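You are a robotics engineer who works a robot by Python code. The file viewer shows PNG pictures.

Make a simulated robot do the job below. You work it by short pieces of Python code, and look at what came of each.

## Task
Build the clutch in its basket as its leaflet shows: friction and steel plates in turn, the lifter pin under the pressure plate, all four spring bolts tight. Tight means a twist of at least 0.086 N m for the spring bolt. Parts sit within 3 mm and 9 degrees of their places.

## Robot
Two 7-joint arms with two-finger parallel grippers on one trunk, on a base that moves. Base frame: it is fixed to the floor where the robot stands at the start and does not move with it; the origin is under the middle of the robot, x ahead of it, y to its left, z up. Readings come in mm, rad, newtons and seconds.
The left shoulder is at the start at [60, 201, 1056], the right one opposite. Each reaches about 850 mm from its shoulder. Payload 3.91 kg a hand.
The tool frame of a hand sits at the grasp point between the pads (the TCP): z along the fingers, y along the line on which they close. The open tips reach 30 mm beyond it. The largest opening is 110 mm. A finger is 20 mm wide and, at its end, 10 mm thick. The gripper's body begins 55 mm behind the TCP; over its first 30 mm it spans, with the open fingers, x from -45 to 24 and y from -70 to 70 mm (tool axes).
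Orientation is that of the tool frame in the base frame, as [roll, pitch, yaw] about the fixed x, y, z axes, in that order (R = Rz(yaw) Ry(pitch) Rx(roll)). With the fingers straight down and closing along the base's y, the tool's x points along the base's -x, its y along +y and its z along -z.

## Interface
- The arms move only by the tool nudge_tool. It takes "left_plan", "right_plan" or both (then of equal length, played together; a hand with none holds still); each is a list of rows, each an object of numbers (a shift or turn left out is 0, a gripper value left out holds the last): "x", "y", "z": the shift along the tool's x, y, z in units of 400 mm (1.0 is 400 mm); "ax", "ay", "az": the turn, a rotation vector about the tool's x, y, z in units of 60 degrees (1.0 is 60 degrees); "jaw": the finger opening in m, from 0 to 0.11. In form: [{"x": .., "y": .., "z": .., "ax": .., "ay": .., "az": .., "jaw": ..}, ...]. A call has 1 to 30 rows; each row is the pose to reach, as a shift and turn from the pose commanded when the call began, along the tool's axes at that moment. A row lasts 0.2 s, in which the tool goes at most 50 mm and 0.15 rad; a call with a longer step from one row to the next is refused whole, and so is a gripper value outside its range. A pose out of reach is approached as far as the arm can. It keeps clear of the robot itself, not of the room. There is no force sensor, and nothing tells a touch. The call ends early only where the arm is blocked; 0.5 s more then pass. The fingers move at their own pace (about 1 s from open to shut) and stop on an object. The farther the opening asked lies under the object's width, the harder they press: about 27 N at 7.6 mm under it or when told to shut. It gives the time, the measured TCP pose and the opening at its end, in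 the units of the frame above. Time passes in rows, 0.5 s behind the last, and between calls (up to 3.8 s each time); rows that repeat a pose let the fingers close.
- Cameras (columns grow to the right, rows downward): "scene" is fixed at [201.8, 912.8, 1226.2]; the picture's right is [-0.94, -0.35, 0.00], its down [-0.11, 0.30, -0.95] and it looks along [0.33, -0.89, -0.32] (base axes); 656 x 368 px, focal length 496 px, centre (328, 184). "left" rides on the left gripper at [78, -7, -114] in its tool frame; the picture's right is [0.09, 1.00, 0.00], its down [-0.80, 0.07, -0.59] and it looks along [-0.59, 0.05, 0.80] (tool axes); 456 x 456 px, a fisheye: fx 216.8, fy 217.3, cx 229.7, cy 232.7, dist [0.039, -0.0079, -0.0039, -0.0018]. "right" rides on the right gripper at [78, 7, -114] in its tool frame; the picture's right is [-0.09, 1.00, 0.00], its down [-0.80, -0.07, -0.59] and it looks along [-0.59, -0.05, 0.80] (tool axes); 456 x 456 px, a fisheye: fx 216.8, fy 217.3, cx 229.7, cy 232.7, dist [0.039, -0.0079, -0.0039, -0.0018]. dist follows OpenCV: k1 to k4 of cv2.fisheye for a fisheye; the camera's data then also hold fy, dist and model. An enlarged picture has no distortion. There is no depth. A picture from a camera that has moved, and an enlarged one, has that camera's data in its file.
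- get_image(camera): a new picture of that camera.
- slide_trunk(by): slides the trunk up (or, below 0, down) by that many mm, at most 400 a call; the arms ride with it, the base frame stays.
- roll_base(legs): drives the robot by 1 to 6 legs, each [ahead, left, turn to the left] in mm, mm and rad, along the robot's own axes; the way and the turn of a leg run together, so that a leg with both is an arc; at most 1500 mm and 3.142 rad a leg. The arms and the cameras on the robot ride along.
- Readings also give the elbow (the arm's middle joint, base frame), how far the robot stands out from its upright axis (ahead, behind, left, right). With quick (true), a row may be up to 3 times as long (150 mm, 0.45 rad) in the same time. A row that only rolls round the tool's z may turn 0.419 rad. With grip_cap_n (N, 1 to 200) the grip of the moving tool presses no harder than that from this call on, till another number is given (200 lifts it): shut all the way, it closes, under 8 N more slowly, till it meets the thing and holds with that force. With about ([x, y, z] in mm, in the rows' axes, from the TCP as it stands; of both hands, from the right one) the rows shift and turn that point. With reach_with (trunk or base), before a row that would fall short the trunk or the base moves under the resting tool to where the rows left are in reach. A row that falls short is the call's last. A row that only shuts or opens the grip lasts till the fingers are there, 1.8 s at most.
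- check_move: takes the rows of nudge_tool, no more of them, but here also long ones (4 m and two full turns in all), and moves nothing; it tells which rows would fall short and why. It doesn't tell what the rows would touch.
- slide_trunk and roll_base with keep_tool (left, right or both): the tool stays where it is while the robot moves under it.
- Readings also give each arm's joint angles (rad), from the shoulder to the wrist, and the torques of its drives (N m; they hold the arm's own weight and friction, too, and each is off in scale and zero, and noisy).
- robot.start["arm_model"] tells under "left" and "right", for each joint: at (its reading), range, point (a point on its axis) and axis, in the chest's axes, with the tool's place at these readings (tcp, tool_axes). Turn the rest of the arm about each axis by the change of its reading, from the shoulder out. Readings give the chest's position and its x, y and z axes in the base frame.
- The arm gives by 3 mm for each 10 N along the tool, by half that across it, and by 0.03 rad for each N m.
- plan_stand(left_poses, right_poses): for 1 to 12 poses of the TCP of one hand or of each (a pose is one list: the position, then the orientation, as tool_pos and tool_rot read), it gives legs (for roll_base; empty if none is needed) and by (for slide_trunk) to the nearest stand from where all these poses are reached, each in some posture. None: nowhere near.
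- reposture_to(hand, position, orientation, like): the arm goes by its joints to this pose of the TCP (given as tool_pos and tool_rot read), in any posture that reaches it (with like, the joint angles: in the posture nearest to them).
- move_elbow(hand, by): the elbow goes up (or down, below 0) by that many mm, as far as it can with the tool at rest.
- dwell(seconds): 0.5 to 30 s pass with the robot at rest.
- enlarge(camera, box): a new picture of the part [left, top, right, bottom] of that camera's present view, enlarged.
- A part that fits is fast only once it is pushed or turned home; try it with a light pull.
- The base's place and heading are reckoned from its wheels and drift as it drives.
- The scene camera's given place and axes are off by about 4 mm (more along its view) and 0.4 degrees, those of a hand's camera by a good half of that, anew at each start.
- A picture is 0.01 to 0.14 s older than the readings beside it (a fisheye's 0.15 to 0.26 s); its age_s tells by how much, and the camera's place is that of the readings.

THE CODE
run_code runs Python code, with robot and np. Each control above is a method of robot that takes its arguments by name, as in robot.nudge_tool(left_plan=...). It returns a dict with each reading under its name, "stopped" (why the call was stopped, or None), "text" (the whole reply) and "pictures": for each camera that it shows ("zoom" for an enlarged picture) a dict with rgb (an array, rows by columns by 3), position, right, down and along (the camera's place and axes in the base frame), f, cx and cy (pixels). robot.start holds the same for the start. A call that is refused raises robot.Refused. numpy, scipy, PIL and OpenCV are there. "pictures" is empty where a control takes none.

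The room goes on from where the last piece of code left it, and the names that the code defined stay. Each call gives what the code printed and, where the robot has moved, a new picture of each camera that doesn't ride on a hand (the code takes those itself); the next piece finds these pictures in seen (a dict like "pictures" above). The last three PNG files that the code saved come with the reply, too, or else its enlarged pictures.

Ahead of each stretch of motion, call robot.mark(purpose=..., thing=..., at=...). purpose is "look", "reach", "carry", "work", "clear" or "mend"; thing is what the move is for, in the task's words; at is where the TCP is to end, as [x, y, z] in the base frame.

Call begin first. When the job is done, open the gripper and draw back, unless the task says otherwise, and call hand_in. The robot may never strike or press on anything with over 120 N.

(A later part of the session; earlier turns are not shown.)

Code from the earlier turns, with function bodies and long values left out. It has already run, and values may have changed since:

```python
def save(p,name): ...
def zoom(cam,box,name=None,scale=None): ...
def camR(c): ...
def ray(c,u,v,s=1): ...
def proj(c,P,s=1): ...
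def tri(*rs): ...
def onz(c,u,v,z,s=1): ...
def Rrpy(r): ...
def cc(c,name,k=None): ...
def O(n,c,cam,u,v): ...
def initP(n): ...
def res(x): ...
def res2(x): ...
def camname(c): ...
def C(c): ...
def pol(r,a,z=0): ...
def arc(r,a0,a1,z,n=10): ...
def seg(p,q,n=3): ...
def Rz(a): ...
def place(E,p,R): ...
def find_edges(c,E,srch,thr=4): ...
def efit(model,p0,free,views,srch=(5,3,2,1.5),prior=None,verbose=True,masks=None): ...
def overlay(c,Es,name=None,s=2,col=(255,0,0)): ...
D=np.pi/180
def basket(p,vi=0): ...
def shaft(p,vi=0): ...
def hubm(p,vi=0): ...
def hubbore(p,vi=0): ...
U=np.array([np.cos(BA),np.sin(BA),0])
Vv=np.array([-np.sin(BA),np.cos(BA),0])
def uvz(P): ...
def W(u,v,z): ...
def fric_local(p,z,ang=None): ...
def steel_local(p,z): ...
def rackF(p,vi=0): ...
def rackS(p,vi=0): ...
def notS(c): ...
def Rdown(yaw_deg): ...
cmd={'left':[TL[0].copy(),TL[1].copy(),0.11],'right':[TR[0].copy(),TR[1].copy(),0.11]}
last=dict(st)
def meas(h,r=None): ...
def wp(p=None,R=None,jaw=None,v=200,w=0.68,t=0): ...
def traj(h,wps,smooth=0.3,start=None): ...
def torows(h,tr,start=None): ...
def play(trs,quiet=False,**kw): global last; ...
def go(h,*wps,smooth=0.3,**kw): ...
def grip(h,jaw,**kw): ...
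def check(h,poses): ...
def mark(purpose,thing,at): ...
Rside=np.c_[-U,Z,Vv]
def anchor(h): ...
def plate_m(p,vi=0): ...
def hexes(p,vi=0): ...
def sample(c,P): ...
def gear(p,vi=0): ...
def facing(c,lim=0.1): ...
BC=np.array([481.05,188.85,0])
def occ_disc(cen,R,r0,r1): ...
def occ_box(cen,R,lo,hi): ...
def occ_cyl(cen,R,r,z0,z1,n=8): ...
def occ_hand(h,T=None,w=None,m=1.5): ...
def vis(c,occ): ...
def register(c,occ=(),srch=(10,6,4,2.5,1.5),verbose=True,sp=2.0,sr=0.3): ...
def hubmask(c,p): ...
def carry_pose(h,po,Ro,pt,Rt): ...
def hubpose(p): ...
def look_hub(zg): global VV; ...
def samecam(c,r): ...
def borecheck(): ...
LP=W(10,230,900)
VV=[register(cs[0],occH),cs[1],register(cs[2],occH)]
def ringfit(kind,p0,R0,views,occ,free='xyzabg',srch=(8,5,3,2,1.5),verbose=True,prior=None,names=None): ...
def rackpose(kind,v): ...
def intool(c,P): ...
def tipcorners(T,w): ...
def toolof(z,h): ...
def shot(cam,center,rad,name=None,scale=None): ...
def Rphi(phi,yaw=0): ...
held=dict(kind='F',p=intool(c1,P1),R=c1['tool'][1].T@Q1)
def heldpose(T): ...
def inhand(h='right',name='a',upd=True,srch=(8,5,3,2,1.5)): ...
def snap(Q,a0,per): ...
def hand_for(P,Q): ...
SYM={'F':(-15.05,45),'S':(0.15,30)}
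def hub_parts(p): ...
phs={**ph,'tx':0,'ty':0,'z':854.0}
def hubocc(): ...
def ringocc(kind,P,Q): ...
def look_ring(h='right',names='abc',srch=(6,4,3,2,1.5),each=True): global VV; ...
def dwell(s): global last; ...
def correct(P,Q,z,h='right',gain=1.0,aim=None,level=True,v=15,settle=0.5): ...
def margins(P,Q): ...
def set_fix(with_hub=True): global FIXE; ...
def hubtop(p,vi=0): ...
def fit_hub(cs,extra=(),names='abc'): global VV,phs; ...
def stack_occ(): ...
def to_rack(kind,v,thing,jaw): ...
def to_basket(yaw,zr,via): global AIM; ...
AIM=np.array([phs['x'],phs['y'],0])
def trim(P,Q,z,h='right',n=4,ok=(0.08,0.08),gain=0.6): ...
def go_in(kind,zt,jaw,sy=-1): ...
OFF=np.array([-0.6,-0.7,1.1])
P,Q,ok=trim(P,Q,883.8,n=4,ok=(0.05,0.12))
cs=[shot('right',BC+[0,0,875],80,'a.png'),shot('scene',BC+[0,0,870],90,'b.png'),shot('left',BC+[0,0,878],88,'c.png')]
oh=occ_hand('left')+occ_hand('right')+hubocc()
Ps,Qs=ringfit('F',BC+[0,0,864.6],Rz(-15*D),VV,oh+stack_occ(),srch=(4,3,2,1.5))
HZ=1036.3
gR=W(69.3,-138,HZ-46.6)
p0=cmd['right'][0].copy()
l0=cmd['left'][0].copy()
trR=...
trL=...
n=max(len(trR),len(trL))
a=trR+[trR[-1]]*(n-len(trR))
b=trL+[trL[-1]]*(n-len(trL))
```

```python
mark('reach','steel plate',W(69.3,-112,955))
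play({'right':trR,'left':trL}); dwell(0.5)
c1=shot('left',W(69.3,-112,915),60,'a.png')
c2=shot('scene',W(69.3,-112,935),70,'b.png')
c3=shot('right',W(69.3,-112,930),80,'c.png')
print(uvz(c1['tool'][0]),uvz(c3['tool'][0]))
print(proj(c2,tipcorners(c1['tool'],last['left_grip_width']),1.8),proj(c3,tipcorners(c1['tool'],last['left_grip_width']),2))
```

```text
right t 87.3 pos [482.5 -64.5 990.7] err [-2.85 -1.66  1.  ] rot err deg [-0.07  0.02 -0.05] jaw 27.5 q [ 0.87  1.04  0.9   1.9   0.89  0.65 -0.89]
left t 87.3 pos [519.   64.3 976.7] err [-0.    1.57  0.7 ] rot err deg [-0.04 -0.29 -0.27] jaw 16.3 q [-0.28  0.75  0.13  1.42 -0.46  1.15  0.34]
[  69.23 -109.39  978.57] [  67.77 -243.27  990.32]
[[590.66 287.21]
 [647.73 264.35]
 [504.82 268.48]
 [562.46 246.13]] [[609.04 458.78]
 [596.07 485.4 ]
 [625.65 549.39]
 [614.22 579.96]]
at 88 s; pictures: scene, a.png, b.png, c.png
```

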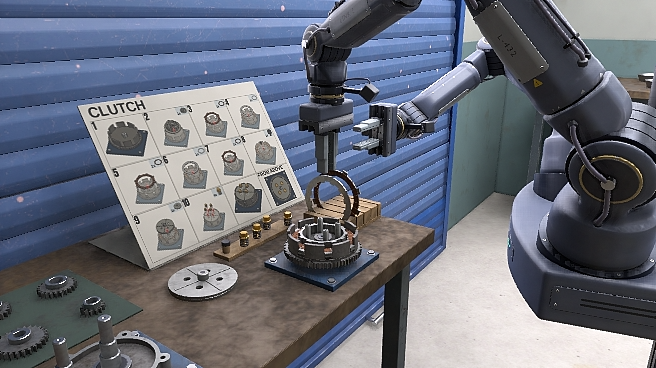

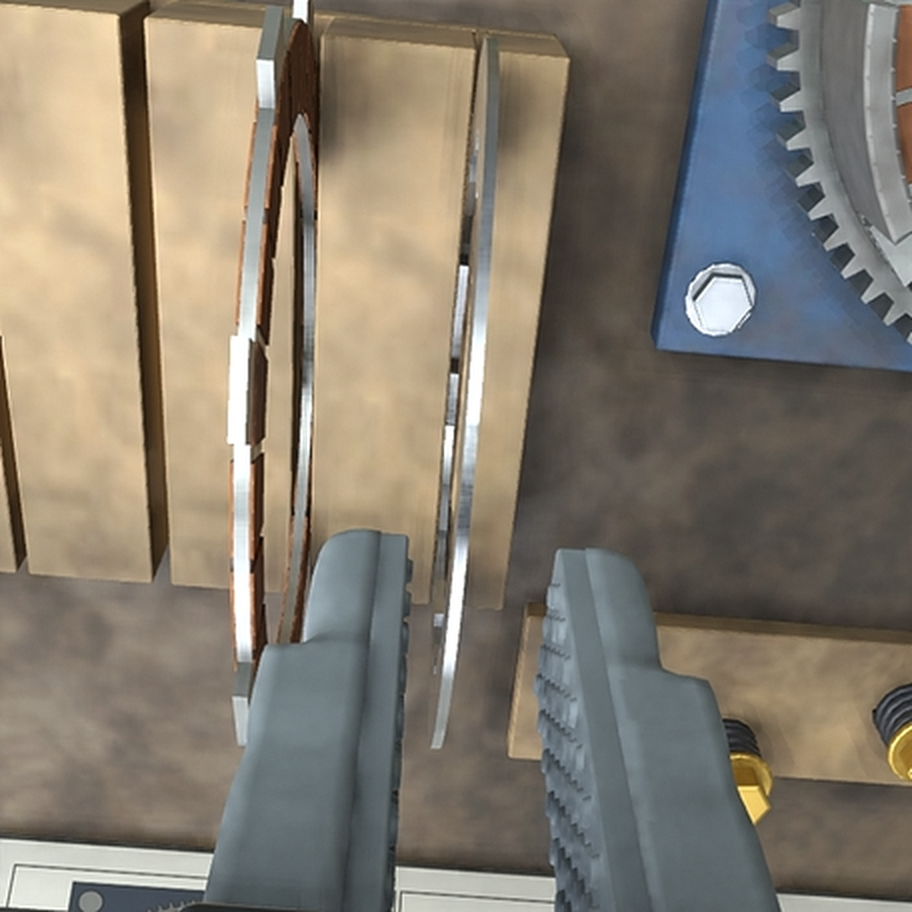

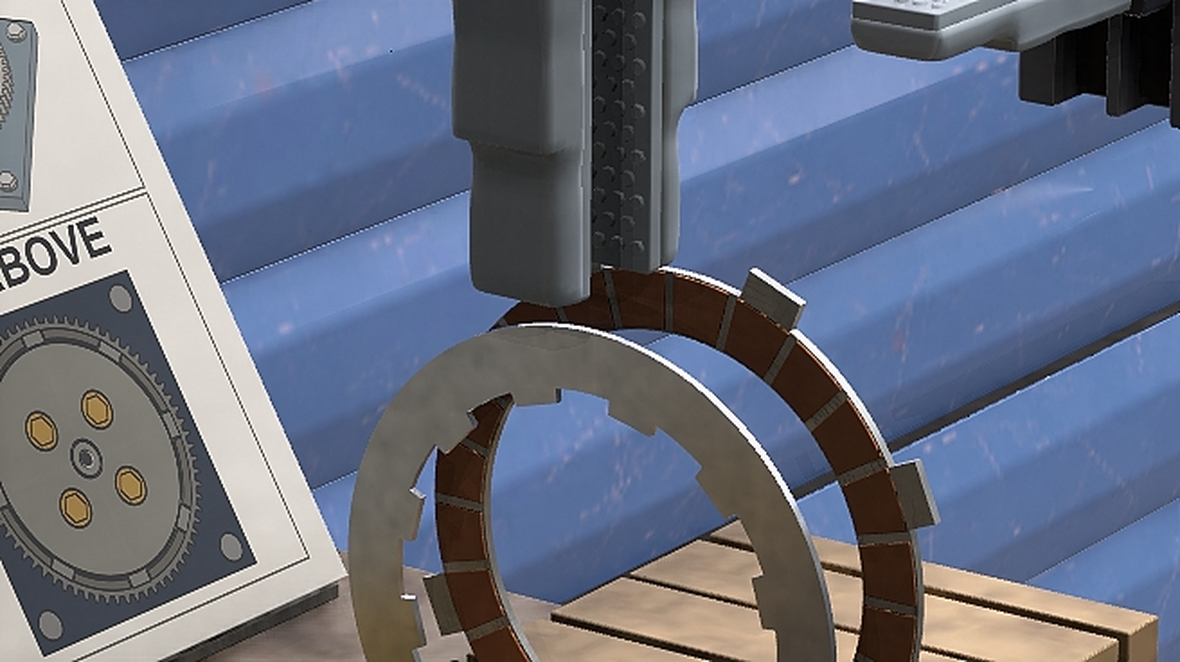

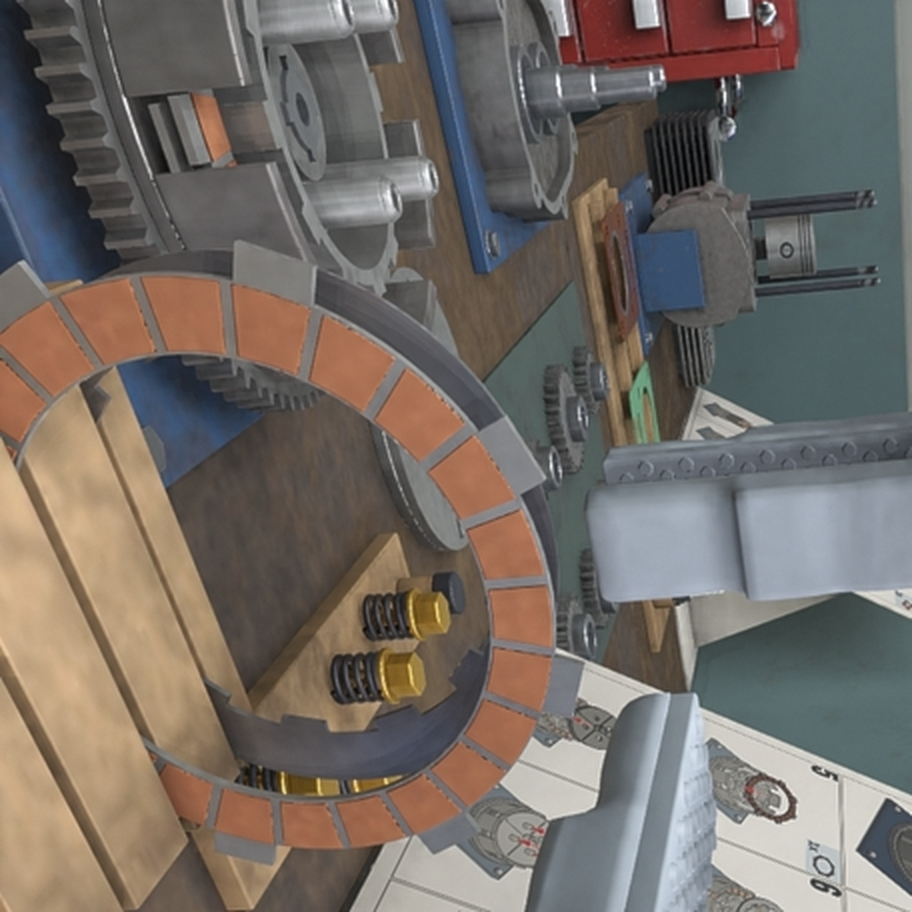

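```python
from scipy.optimize import brentq
def rimpt(c,u,v):
    o,d=ray(c,u,v,2); ts=np.arange(100,260,.05); q=uvz(o+d*ts[:,None]); r=np.hypot(q[:,0]-69.3,q[:,2]-881.3); i=np.argmax(r<54.7); return o+d*ts[i]
for u,v in [(477,400),(468,500),(457,600),(483,300)]:
    p=rimpt(c1,u,v); print(uvz(p),intool(c1,p))
print(proj(c1,tipcorners(c1['tool'],last['left_grip_width']),2))
dy=intool(c1,rimpt(c1,468,500))[1]
p0=cmd['left'][0].copy()
go('left',wp(p0+(dy*0.8)*Vv+[0,0,-8],v=50),wp(p0+(dy*0.8)*Vv+[0,0,-22.5],v=50,jaw=0.011)); dwell(0.5)
c1=shot('left',W(69.3,-112,925),35,'a.png'); c2=shot('scene',W(69.3,-112,925),70,'b.png')
```

```text
[  48.53 -110.66  931.86] [20.92 -1.67 46.6 ]
[  60.43 -110.76  935.27] [ 9.   -1.66 43.25]
[  74.7  -110.97  935.71] [-5.27 -1.76 42.88]
[  37.96 -110.81  926.11] [31.52 -1.94 52.3 ]
[[554.76 548.36]
 [410.3  536.06]
 [534.6  682.62]
 [399.82 671.83]]
left t 88.8 pos [517.8  64.  955.2] err [-0.86  2.55  1.7 ] rot err deg [ 0.08 -0.26 -0.27] jaw 10.7 q [-0.27  0.78  0.12  1.45 -0.47  1.09  0.35]
at 89 s; pictures: scene, a.png, b.png
```

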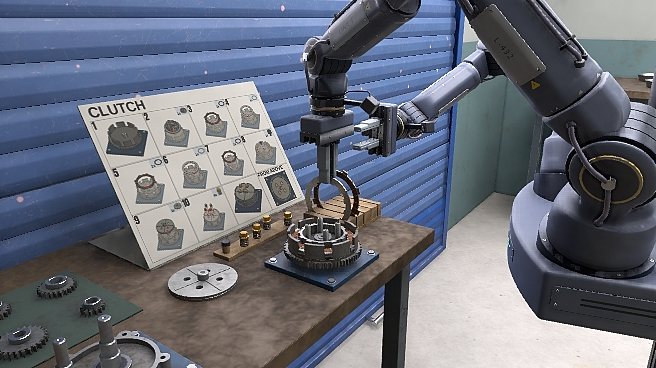

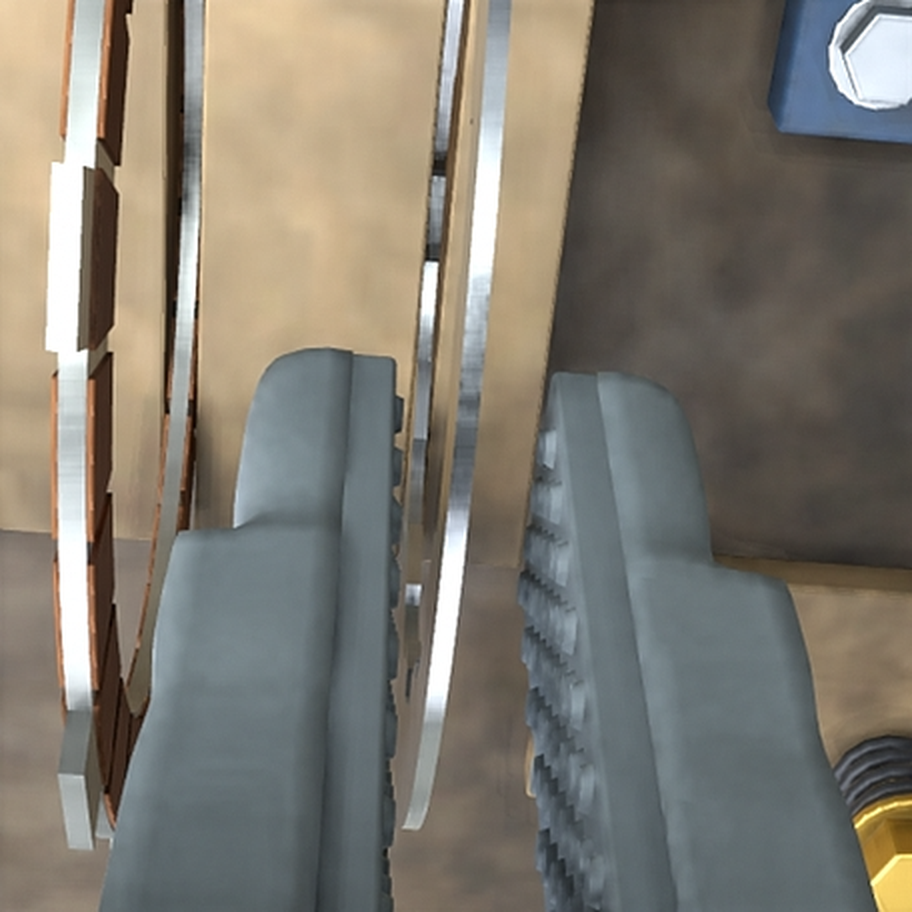

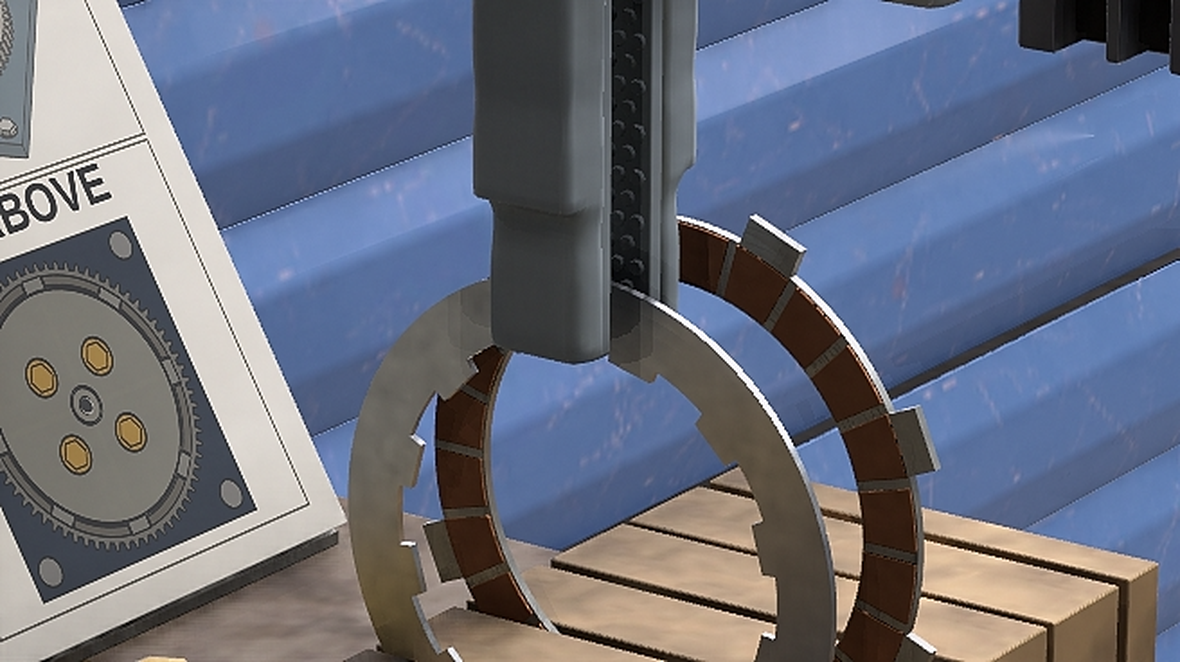

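```python
grip('left',0.0)
mark('carry','steel plate',cmd['left'][0]+[0,0,155])
p0=cmd['left'][0].copy()
trL=traj('left',[wp(p0+[0,0,32],v=70),wp(p0+[0,0,155],v=170)])
trR=traj('right',[wp(t=0.9),wp(gR-30*Vv+1.2*U,v=130),wp(gR-14*Vv+1.2*U,v=70)])
play({'left':trL,'right':trR}); dwell(0.5)
Pr,Qr=rackpose('S',-112); Pr=Pr+[0,0,155]
c1=shot('right',Pr-[0,0,12],75); cl=shot('left',Pr,70,'c.png')
oh=occ_hand('right',c1['tool'])+occ_hand('left',cl['tool'])
P1,Q1=ringfit('S',Pr,Qr,[c1],oh,free='xyzg',srch=(12,8,5,3,2))
P1,Q1=ringfit('S',P1,Q1,[c1],oh,names='a',srch=(3,2,1.5))
print(uvz(P1),'in tool',intool(c1,P1),Q1[:,2]@c1['tool'][1],'tool',uvz(c1['tool'][0]),'cmd',uvz(cmd['right'][0]))
c2=shot('scene',Pr-[0,0,20],100,'b.png')
held.update(kind='S',p=intool(c1,P1),R=c1['tool'][1].T@Q1)
```

```text
left t 90.2 pos [517.9  63.8 954.8] err [-0.76  2.35  1.3 ] rot err deg [ 0.03 -0.25 -0.27] jaw 1.0 q [-0.27  0.78  0.12  1.45 -0.47  1.09  0.35]
left t 92.6 pos [ 516.7   64.4 1108.3] err [-1.96  2.95 -0.2 ] rot err deg [ 0.08 -0.26 -0.39] jaw 1.0 q [-0.36  0.64  0.16  1.19 -0.41  1.5   0.29]
right t 92.6 pos [509.5  23.9 990.5] err [-0.31  0.12  0.8 ] rot err deg [-0.07  0.02 -0.05] jaw 27.5 q [ 0.67  1.21  0.96  1.82  0.97  0.43 -0.97]
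{'x': 0.02, 'y': 4.57, 'z': 0.98, 'g': -0.43} n 211 med 0.18
{'x': 0.01, 'y': -0.0, 'z': -0.02, 'a': 0.12, 'b': -0.11, 'g': 0.08} n 207 med 0.17
[  68.14 -107.58 1037.22] in tool [ 1.7  45.32 44.12] [-0.  0.  1.] tool [  69.81 -151.78  991.98] cmd [  70.5 -152.   989.7]
at 93 s; pictures: scene, c.png, a.png, b.png
```

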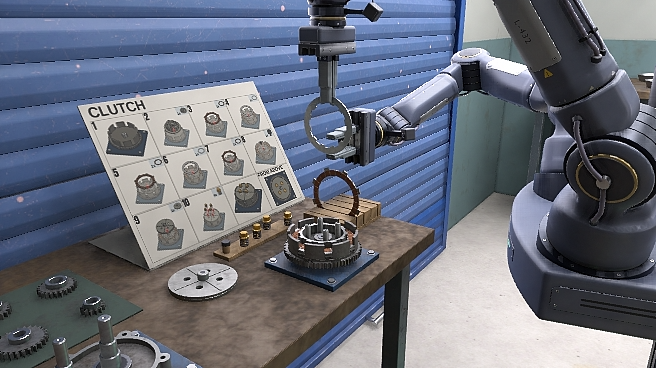

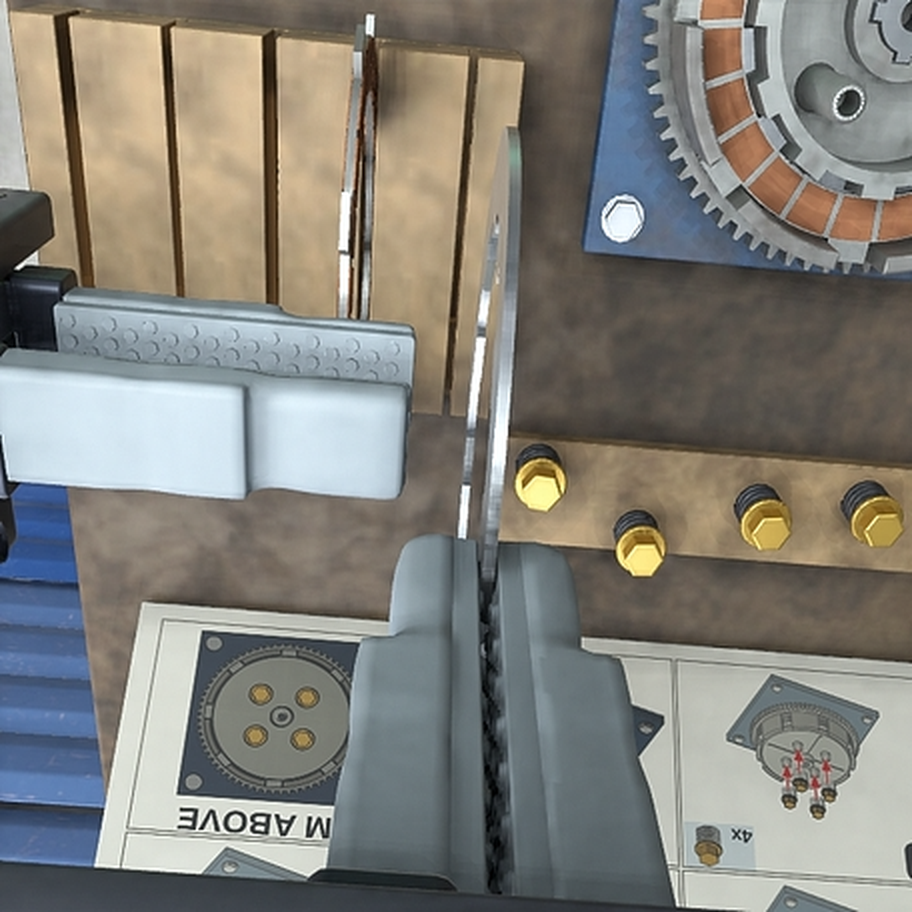

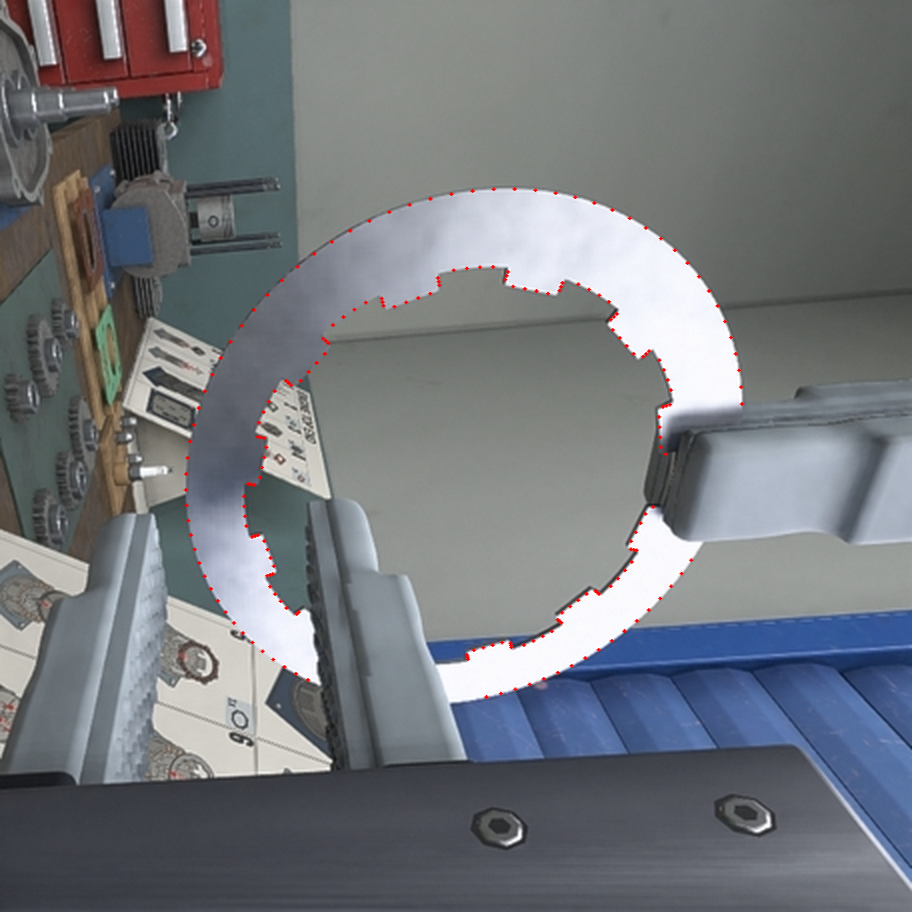

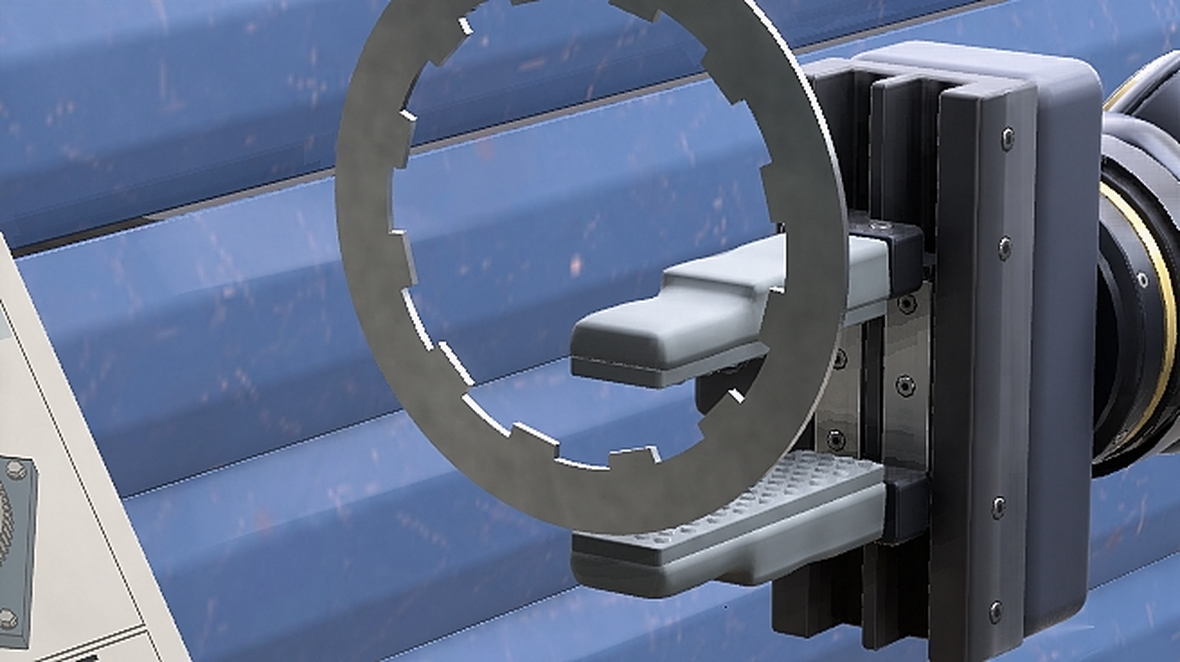

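```python
mark('reach','steel plate',gR+4*Vv)
d=held['p']-np.array([0,46.6,26.5]); d[0]*=0.6; d[1]*=0.8; print(d)
go('right',wp(cmd['right'][0]+cmd['right'][1]@d,v=45,jaw=0.023)); dwell(0.5)
held['p']=held['p']-d
c=shot('right',heldpose(meas('right'))[0],72)
oh=occ_hand('right',c['tool'])+occ_hand('left')
P1,Q1=ringfit('S',*heldpose(c['tool']),[c],oh,names='a'); print(intool(c,P1),Q1[:,2]@c['tool'][1])
held.update(p=intool(c,P1),R=c['tool'][1].T@Q1)
shot('left',c['tool'][0]+c['tool'][1]@[0,0,26],35,'c.png'); shot('scene',P1-[0,0,30],60,'b.png');
```

```text
[ 1.02 -1.03 17.62]
right t 94.3 pos [513.7  41.6 989.9] err [0.32 0.53 1.23] rot err deg [ 0.1   0.21 -0.05] jaw 23.8 q [ 0.64  1.25  0.98  1.8   0.98  0.4  -0.99]
{'x': -0.21, 'y': -0.37, 'z': 0.91, 'a': -0.05, 'b': -0.14, 'g': 0.03} n 194 med 0.18
[ 0.79 47.25 26.08] [-0.  0.  1.]
at 95 s; pictures: scene, a.png, c.png, b.png
```

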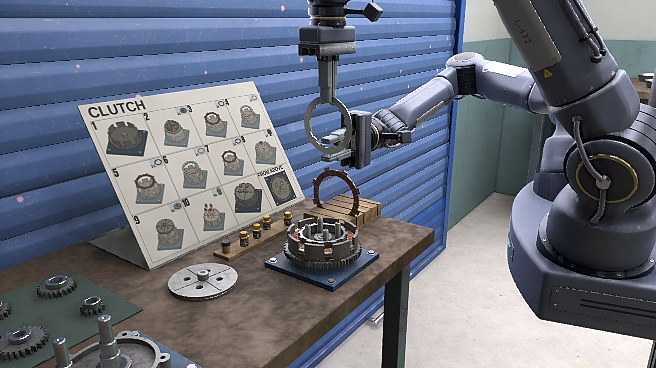

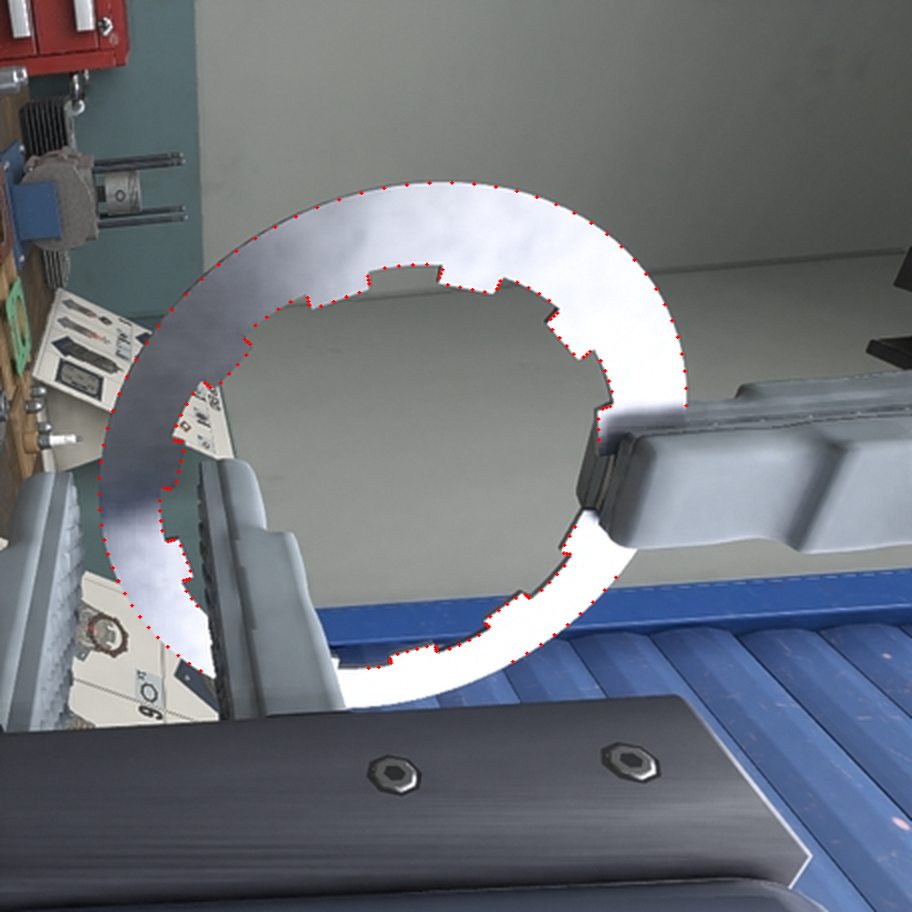

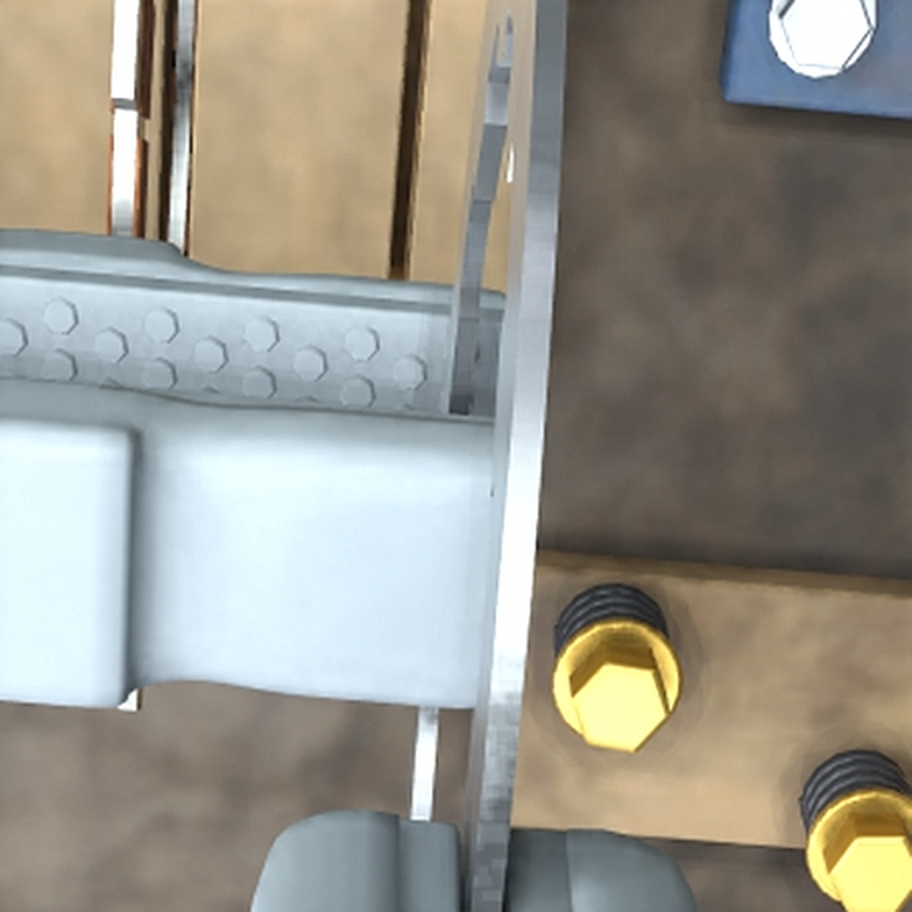

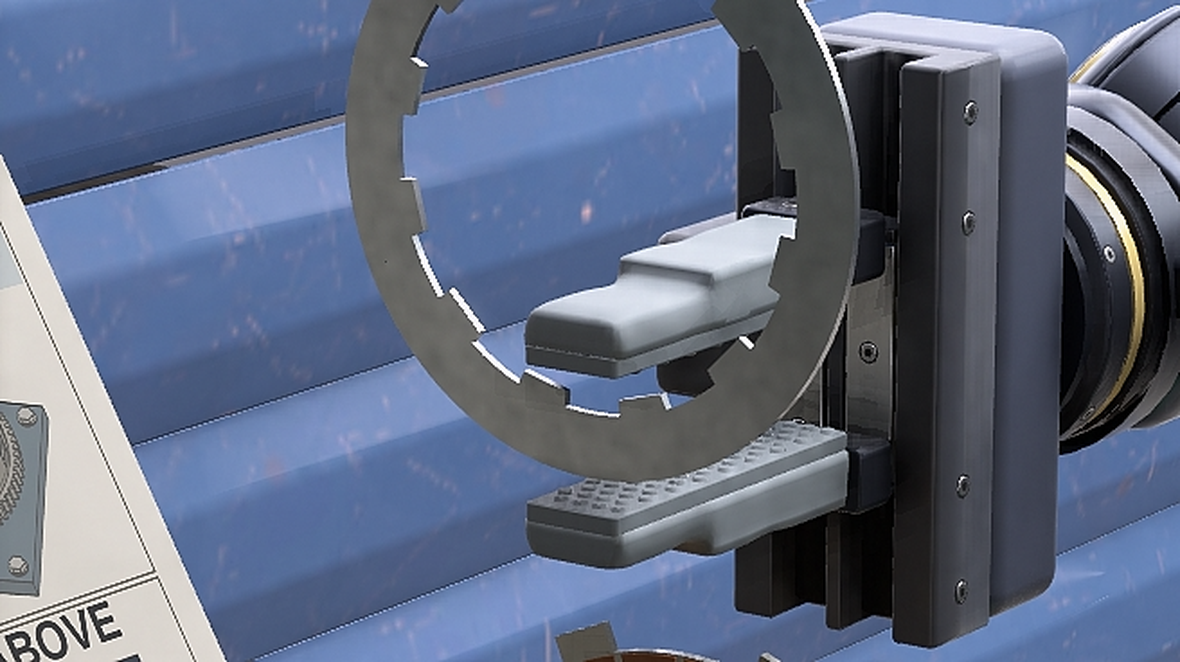

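```python
grip('right',0.0)
mark('clear','steel plate',LP)
grip('left',0.018)
c=shot('right',heldpose(meas('right'))[0],72)
oh=occ_hand('right',c['tool'])+occ_hand('left')
P1,Q1=ringfit('S',*heldpose(c['tool']),[c],oh,names='a'); print(intool(c,P1),Q1[:,2]@c['tool'][1])
held.update(p=intool(c,P1),R=c['tool'][1].T@Q1)
shot('scene',P1,110,'b.png');
```

```text
right t 95.7 pos [513.7  41.6 990.1] err [0.32 0.53 1.43] rot err deg [ 0.01 -0.36  0.01] jaw 15.2 q [ 0.64  1.25  0.98  1.8   0.98  0.4  -0.99]
left t 96.5 pos [ 517.2   64.7 1108.6] err [-1.46  3.25  0.1 ] rot err deg [-0.33 -0.21 -0.28] jaw 18.1 q [-0.35  0.63  0.16  1.19 -0.4   1.5   0.28]
{'x': 1.37, 'y': -0.46, 'z': -0.7, 'a': 0.3, 'b': 1.26, 'g': -0.03} n 181 med 0.16
[-0.66 46.55 25.99] [-0.  0.  1.]
at 97 s; pictures: scene, a.png, b.png
```

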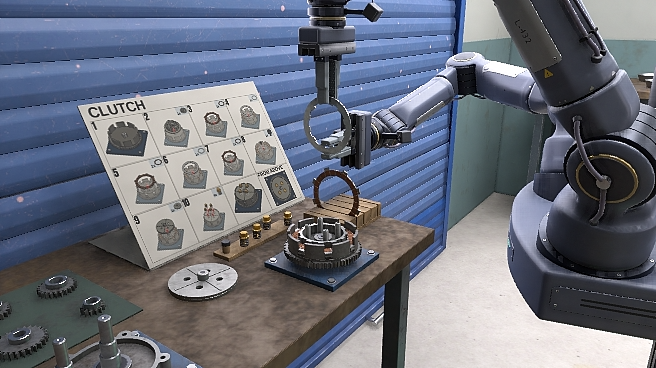

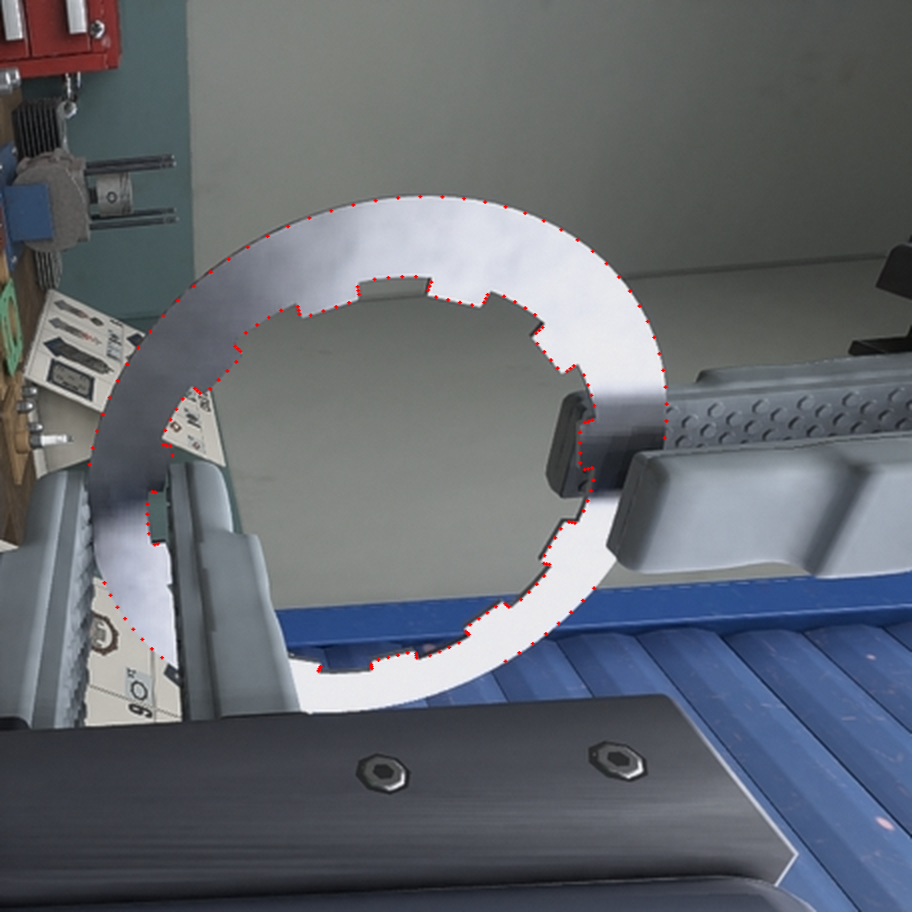

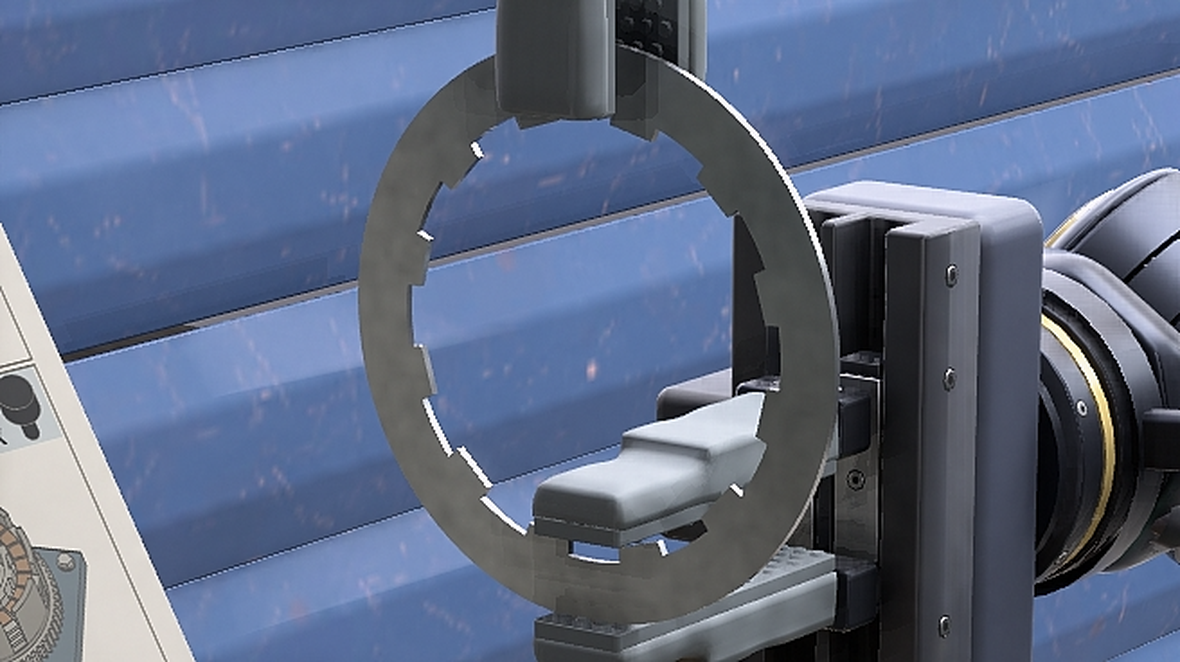

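```python
hubd=np.array([phs['x'],phs['y'],0])-BC; SYM['S']=(phs['a']+15,30); AIM=BC+hubd
Qt,_=snap(Rdown(-13.4)@held['R'],*SYM['S']); pt,Rt=hand_for(AIM+[0,0,886.7],Qt); pt=pt-OFF; print(uvz(pt))
l0=cmd['left'][0].copy()
trL=traj('left',[wp(l0+[0,0,30],v=90),wp(W(60,-50,1140),v=170),wp(W(30,160,1040),Rdown(-24),0.028,v=200),wp(W(10,230,950),Rdown(-28),v=180),wp(LP,v=110)])
trR=traj('right',[wp(t=1.3),wp(W(50,-122,1012),Rphi(45),v=150),wp(W(18,-72,1000),Rphi(84),v=150),wp(pt+[0,0,50],Rt,v=150),wp(pt+[0,0,25],v=110),wp(pt,v=55)])
n=max(len(trR),len(trL)); a=trR+[trR[-1]]*(n-len(trR)); b=trL+[trL[-1]]*(n-len(trL))
print(n,[round(float((y[0]-x[0])@Vv)) for x,y in zip(a,b)])
mark('carry','steel plate',pt)
play({'left':trL,'right':trR}); dwell(0.5)
inhand()
P,Q=look_ring(); print(margins(P,Q))
```

```text
[  1.91 -45.91 911.74]
24 [21, 22, 38, 70, 103, 138, 172, 205, 238, 270, 296, 315, 333, 340, 333, 323, 314, 303, 289, 278, 276, 276, 276, 276]
left t 102.4 pos [551.1 406.8 900.5] err [ 0.86 -1.62  0.5 ] rot err deg [-0.11 -0.53  0.06] jaw 28.0 q [ 0.39  0.76  0.07  1.23 -0.43  1.06 -0.63]
right t 102.4 pos [470.9 144.  912.1] err [-0.11 -0.01  0.36] rot err deg [0.1  0.08 0.04] jaw 15.1 q [-0.89  1.14 -0.35  1.2   0.07  1.06  0.87]
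{'x': 0.25, 'y': -0.15, 'z': -0.09, 'a': 0.08, 'b': 0.03, 'g': -0.59} n 181 med 0.18
in tool [-0.93 46.46 26.08] normal [-0.  0.  1.] change deg [-0.07  0.05  0.59] grip pt z 26.285023467362226
{'x': 0.11, 'y': 0.1, 'g': 0.19} n 181 med 0.26
{'x': -0.11, 'y': -0.11, 'g': -0.13} n 232 med 0.21
{'x': 0.07, 'y': 0.07, 'g': 0.04} n 204 med 0.21
ring [ -1.02   0.28 884.66] yaw err -0.35 tilt deg [ 0.07 -0.06] | in tool [-0.73 46.17 25.68] tool [469.97 144.18 910.54] tips z 880.5 cmd [471.01 144.01 911.74] read [469.29 143.76 911.07]
(np.float64(-0.4263988759140023), np.float64(-0.3783482784014319))
at 103 s; pictures: scene, a.png, b.png, c.png
```

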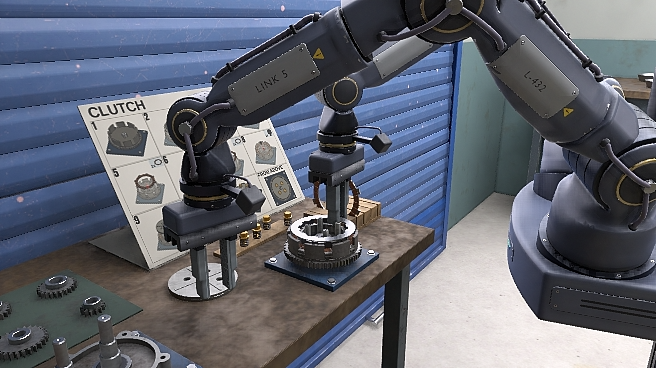

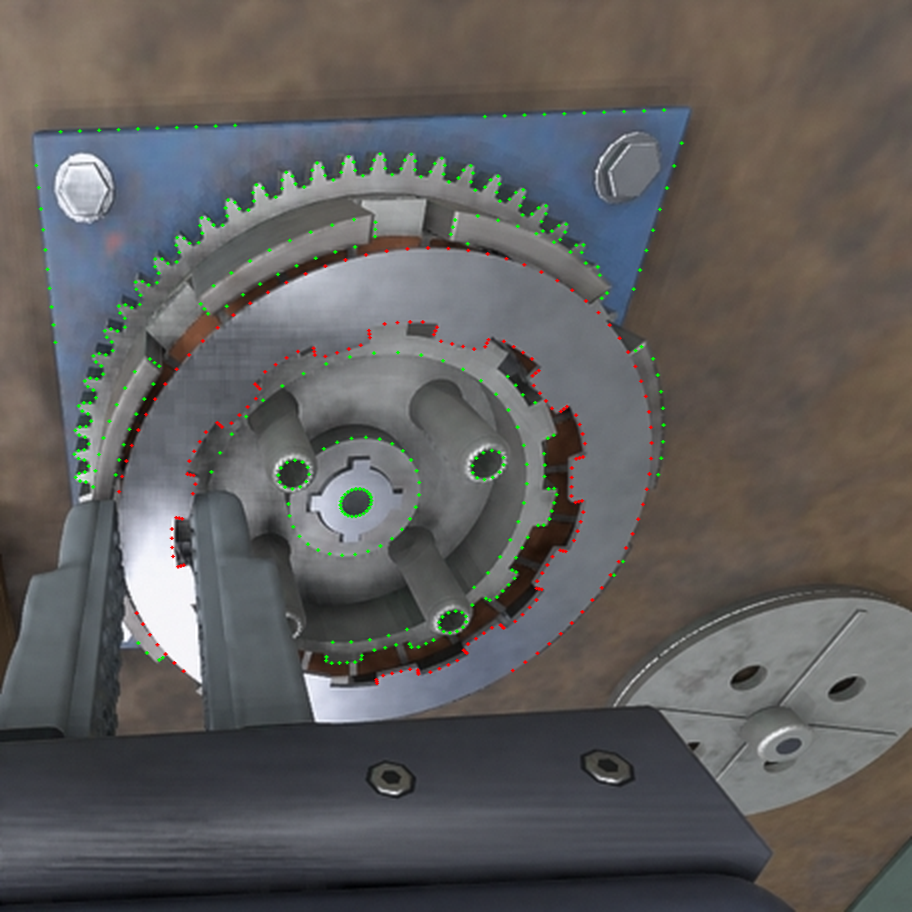

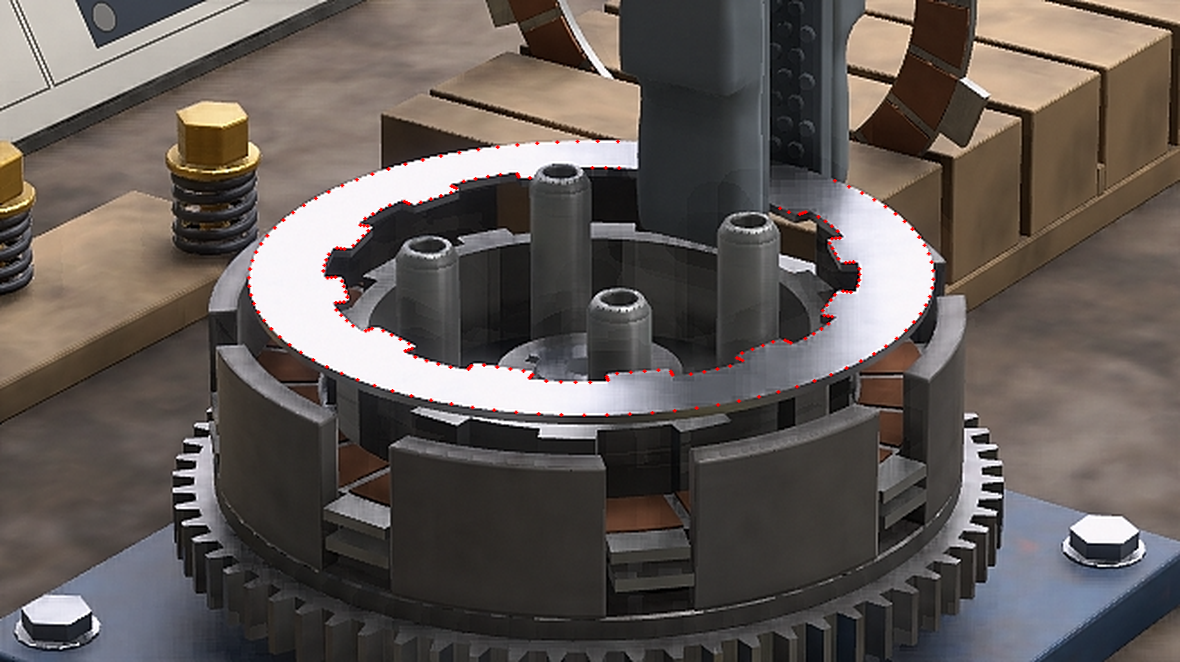

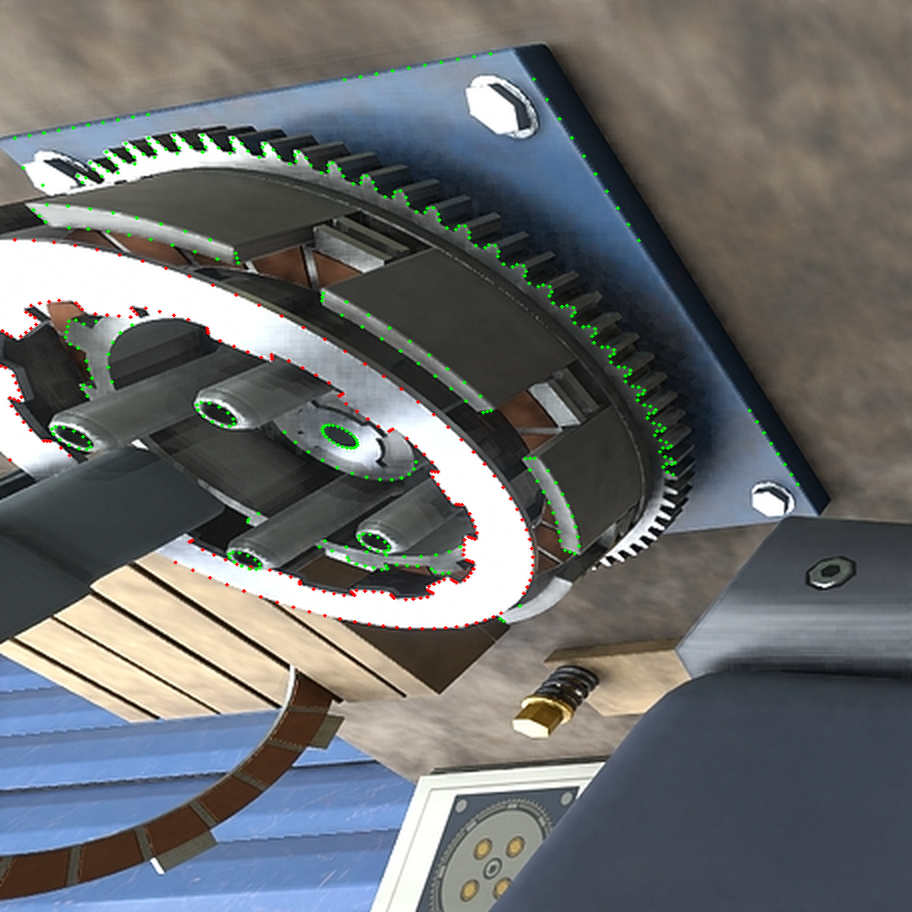

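```python
P,Q,ok=trim(P,Q,884.9,n=4,ok=(0.15,0.12)); print(ok)
```

```text
margins [-0.43 -0.38]
  move [ 0.46 -0.31  0.  ] -0.35
ring [ -0.23  -0.41 885.69] yaw err -0.37 tilt deg [ 0.09 -0.07] | in tool [-0.69 46.17 25.7 ] tool [470.82 143.46 911.58] tips z 881.6 cmd [471.66 143.67 911.74] read [469.8  144.05 911.81]
margins [0.31 0.37]
True
at 104 s; pictures: scene, a.png, b.png, c.png
```

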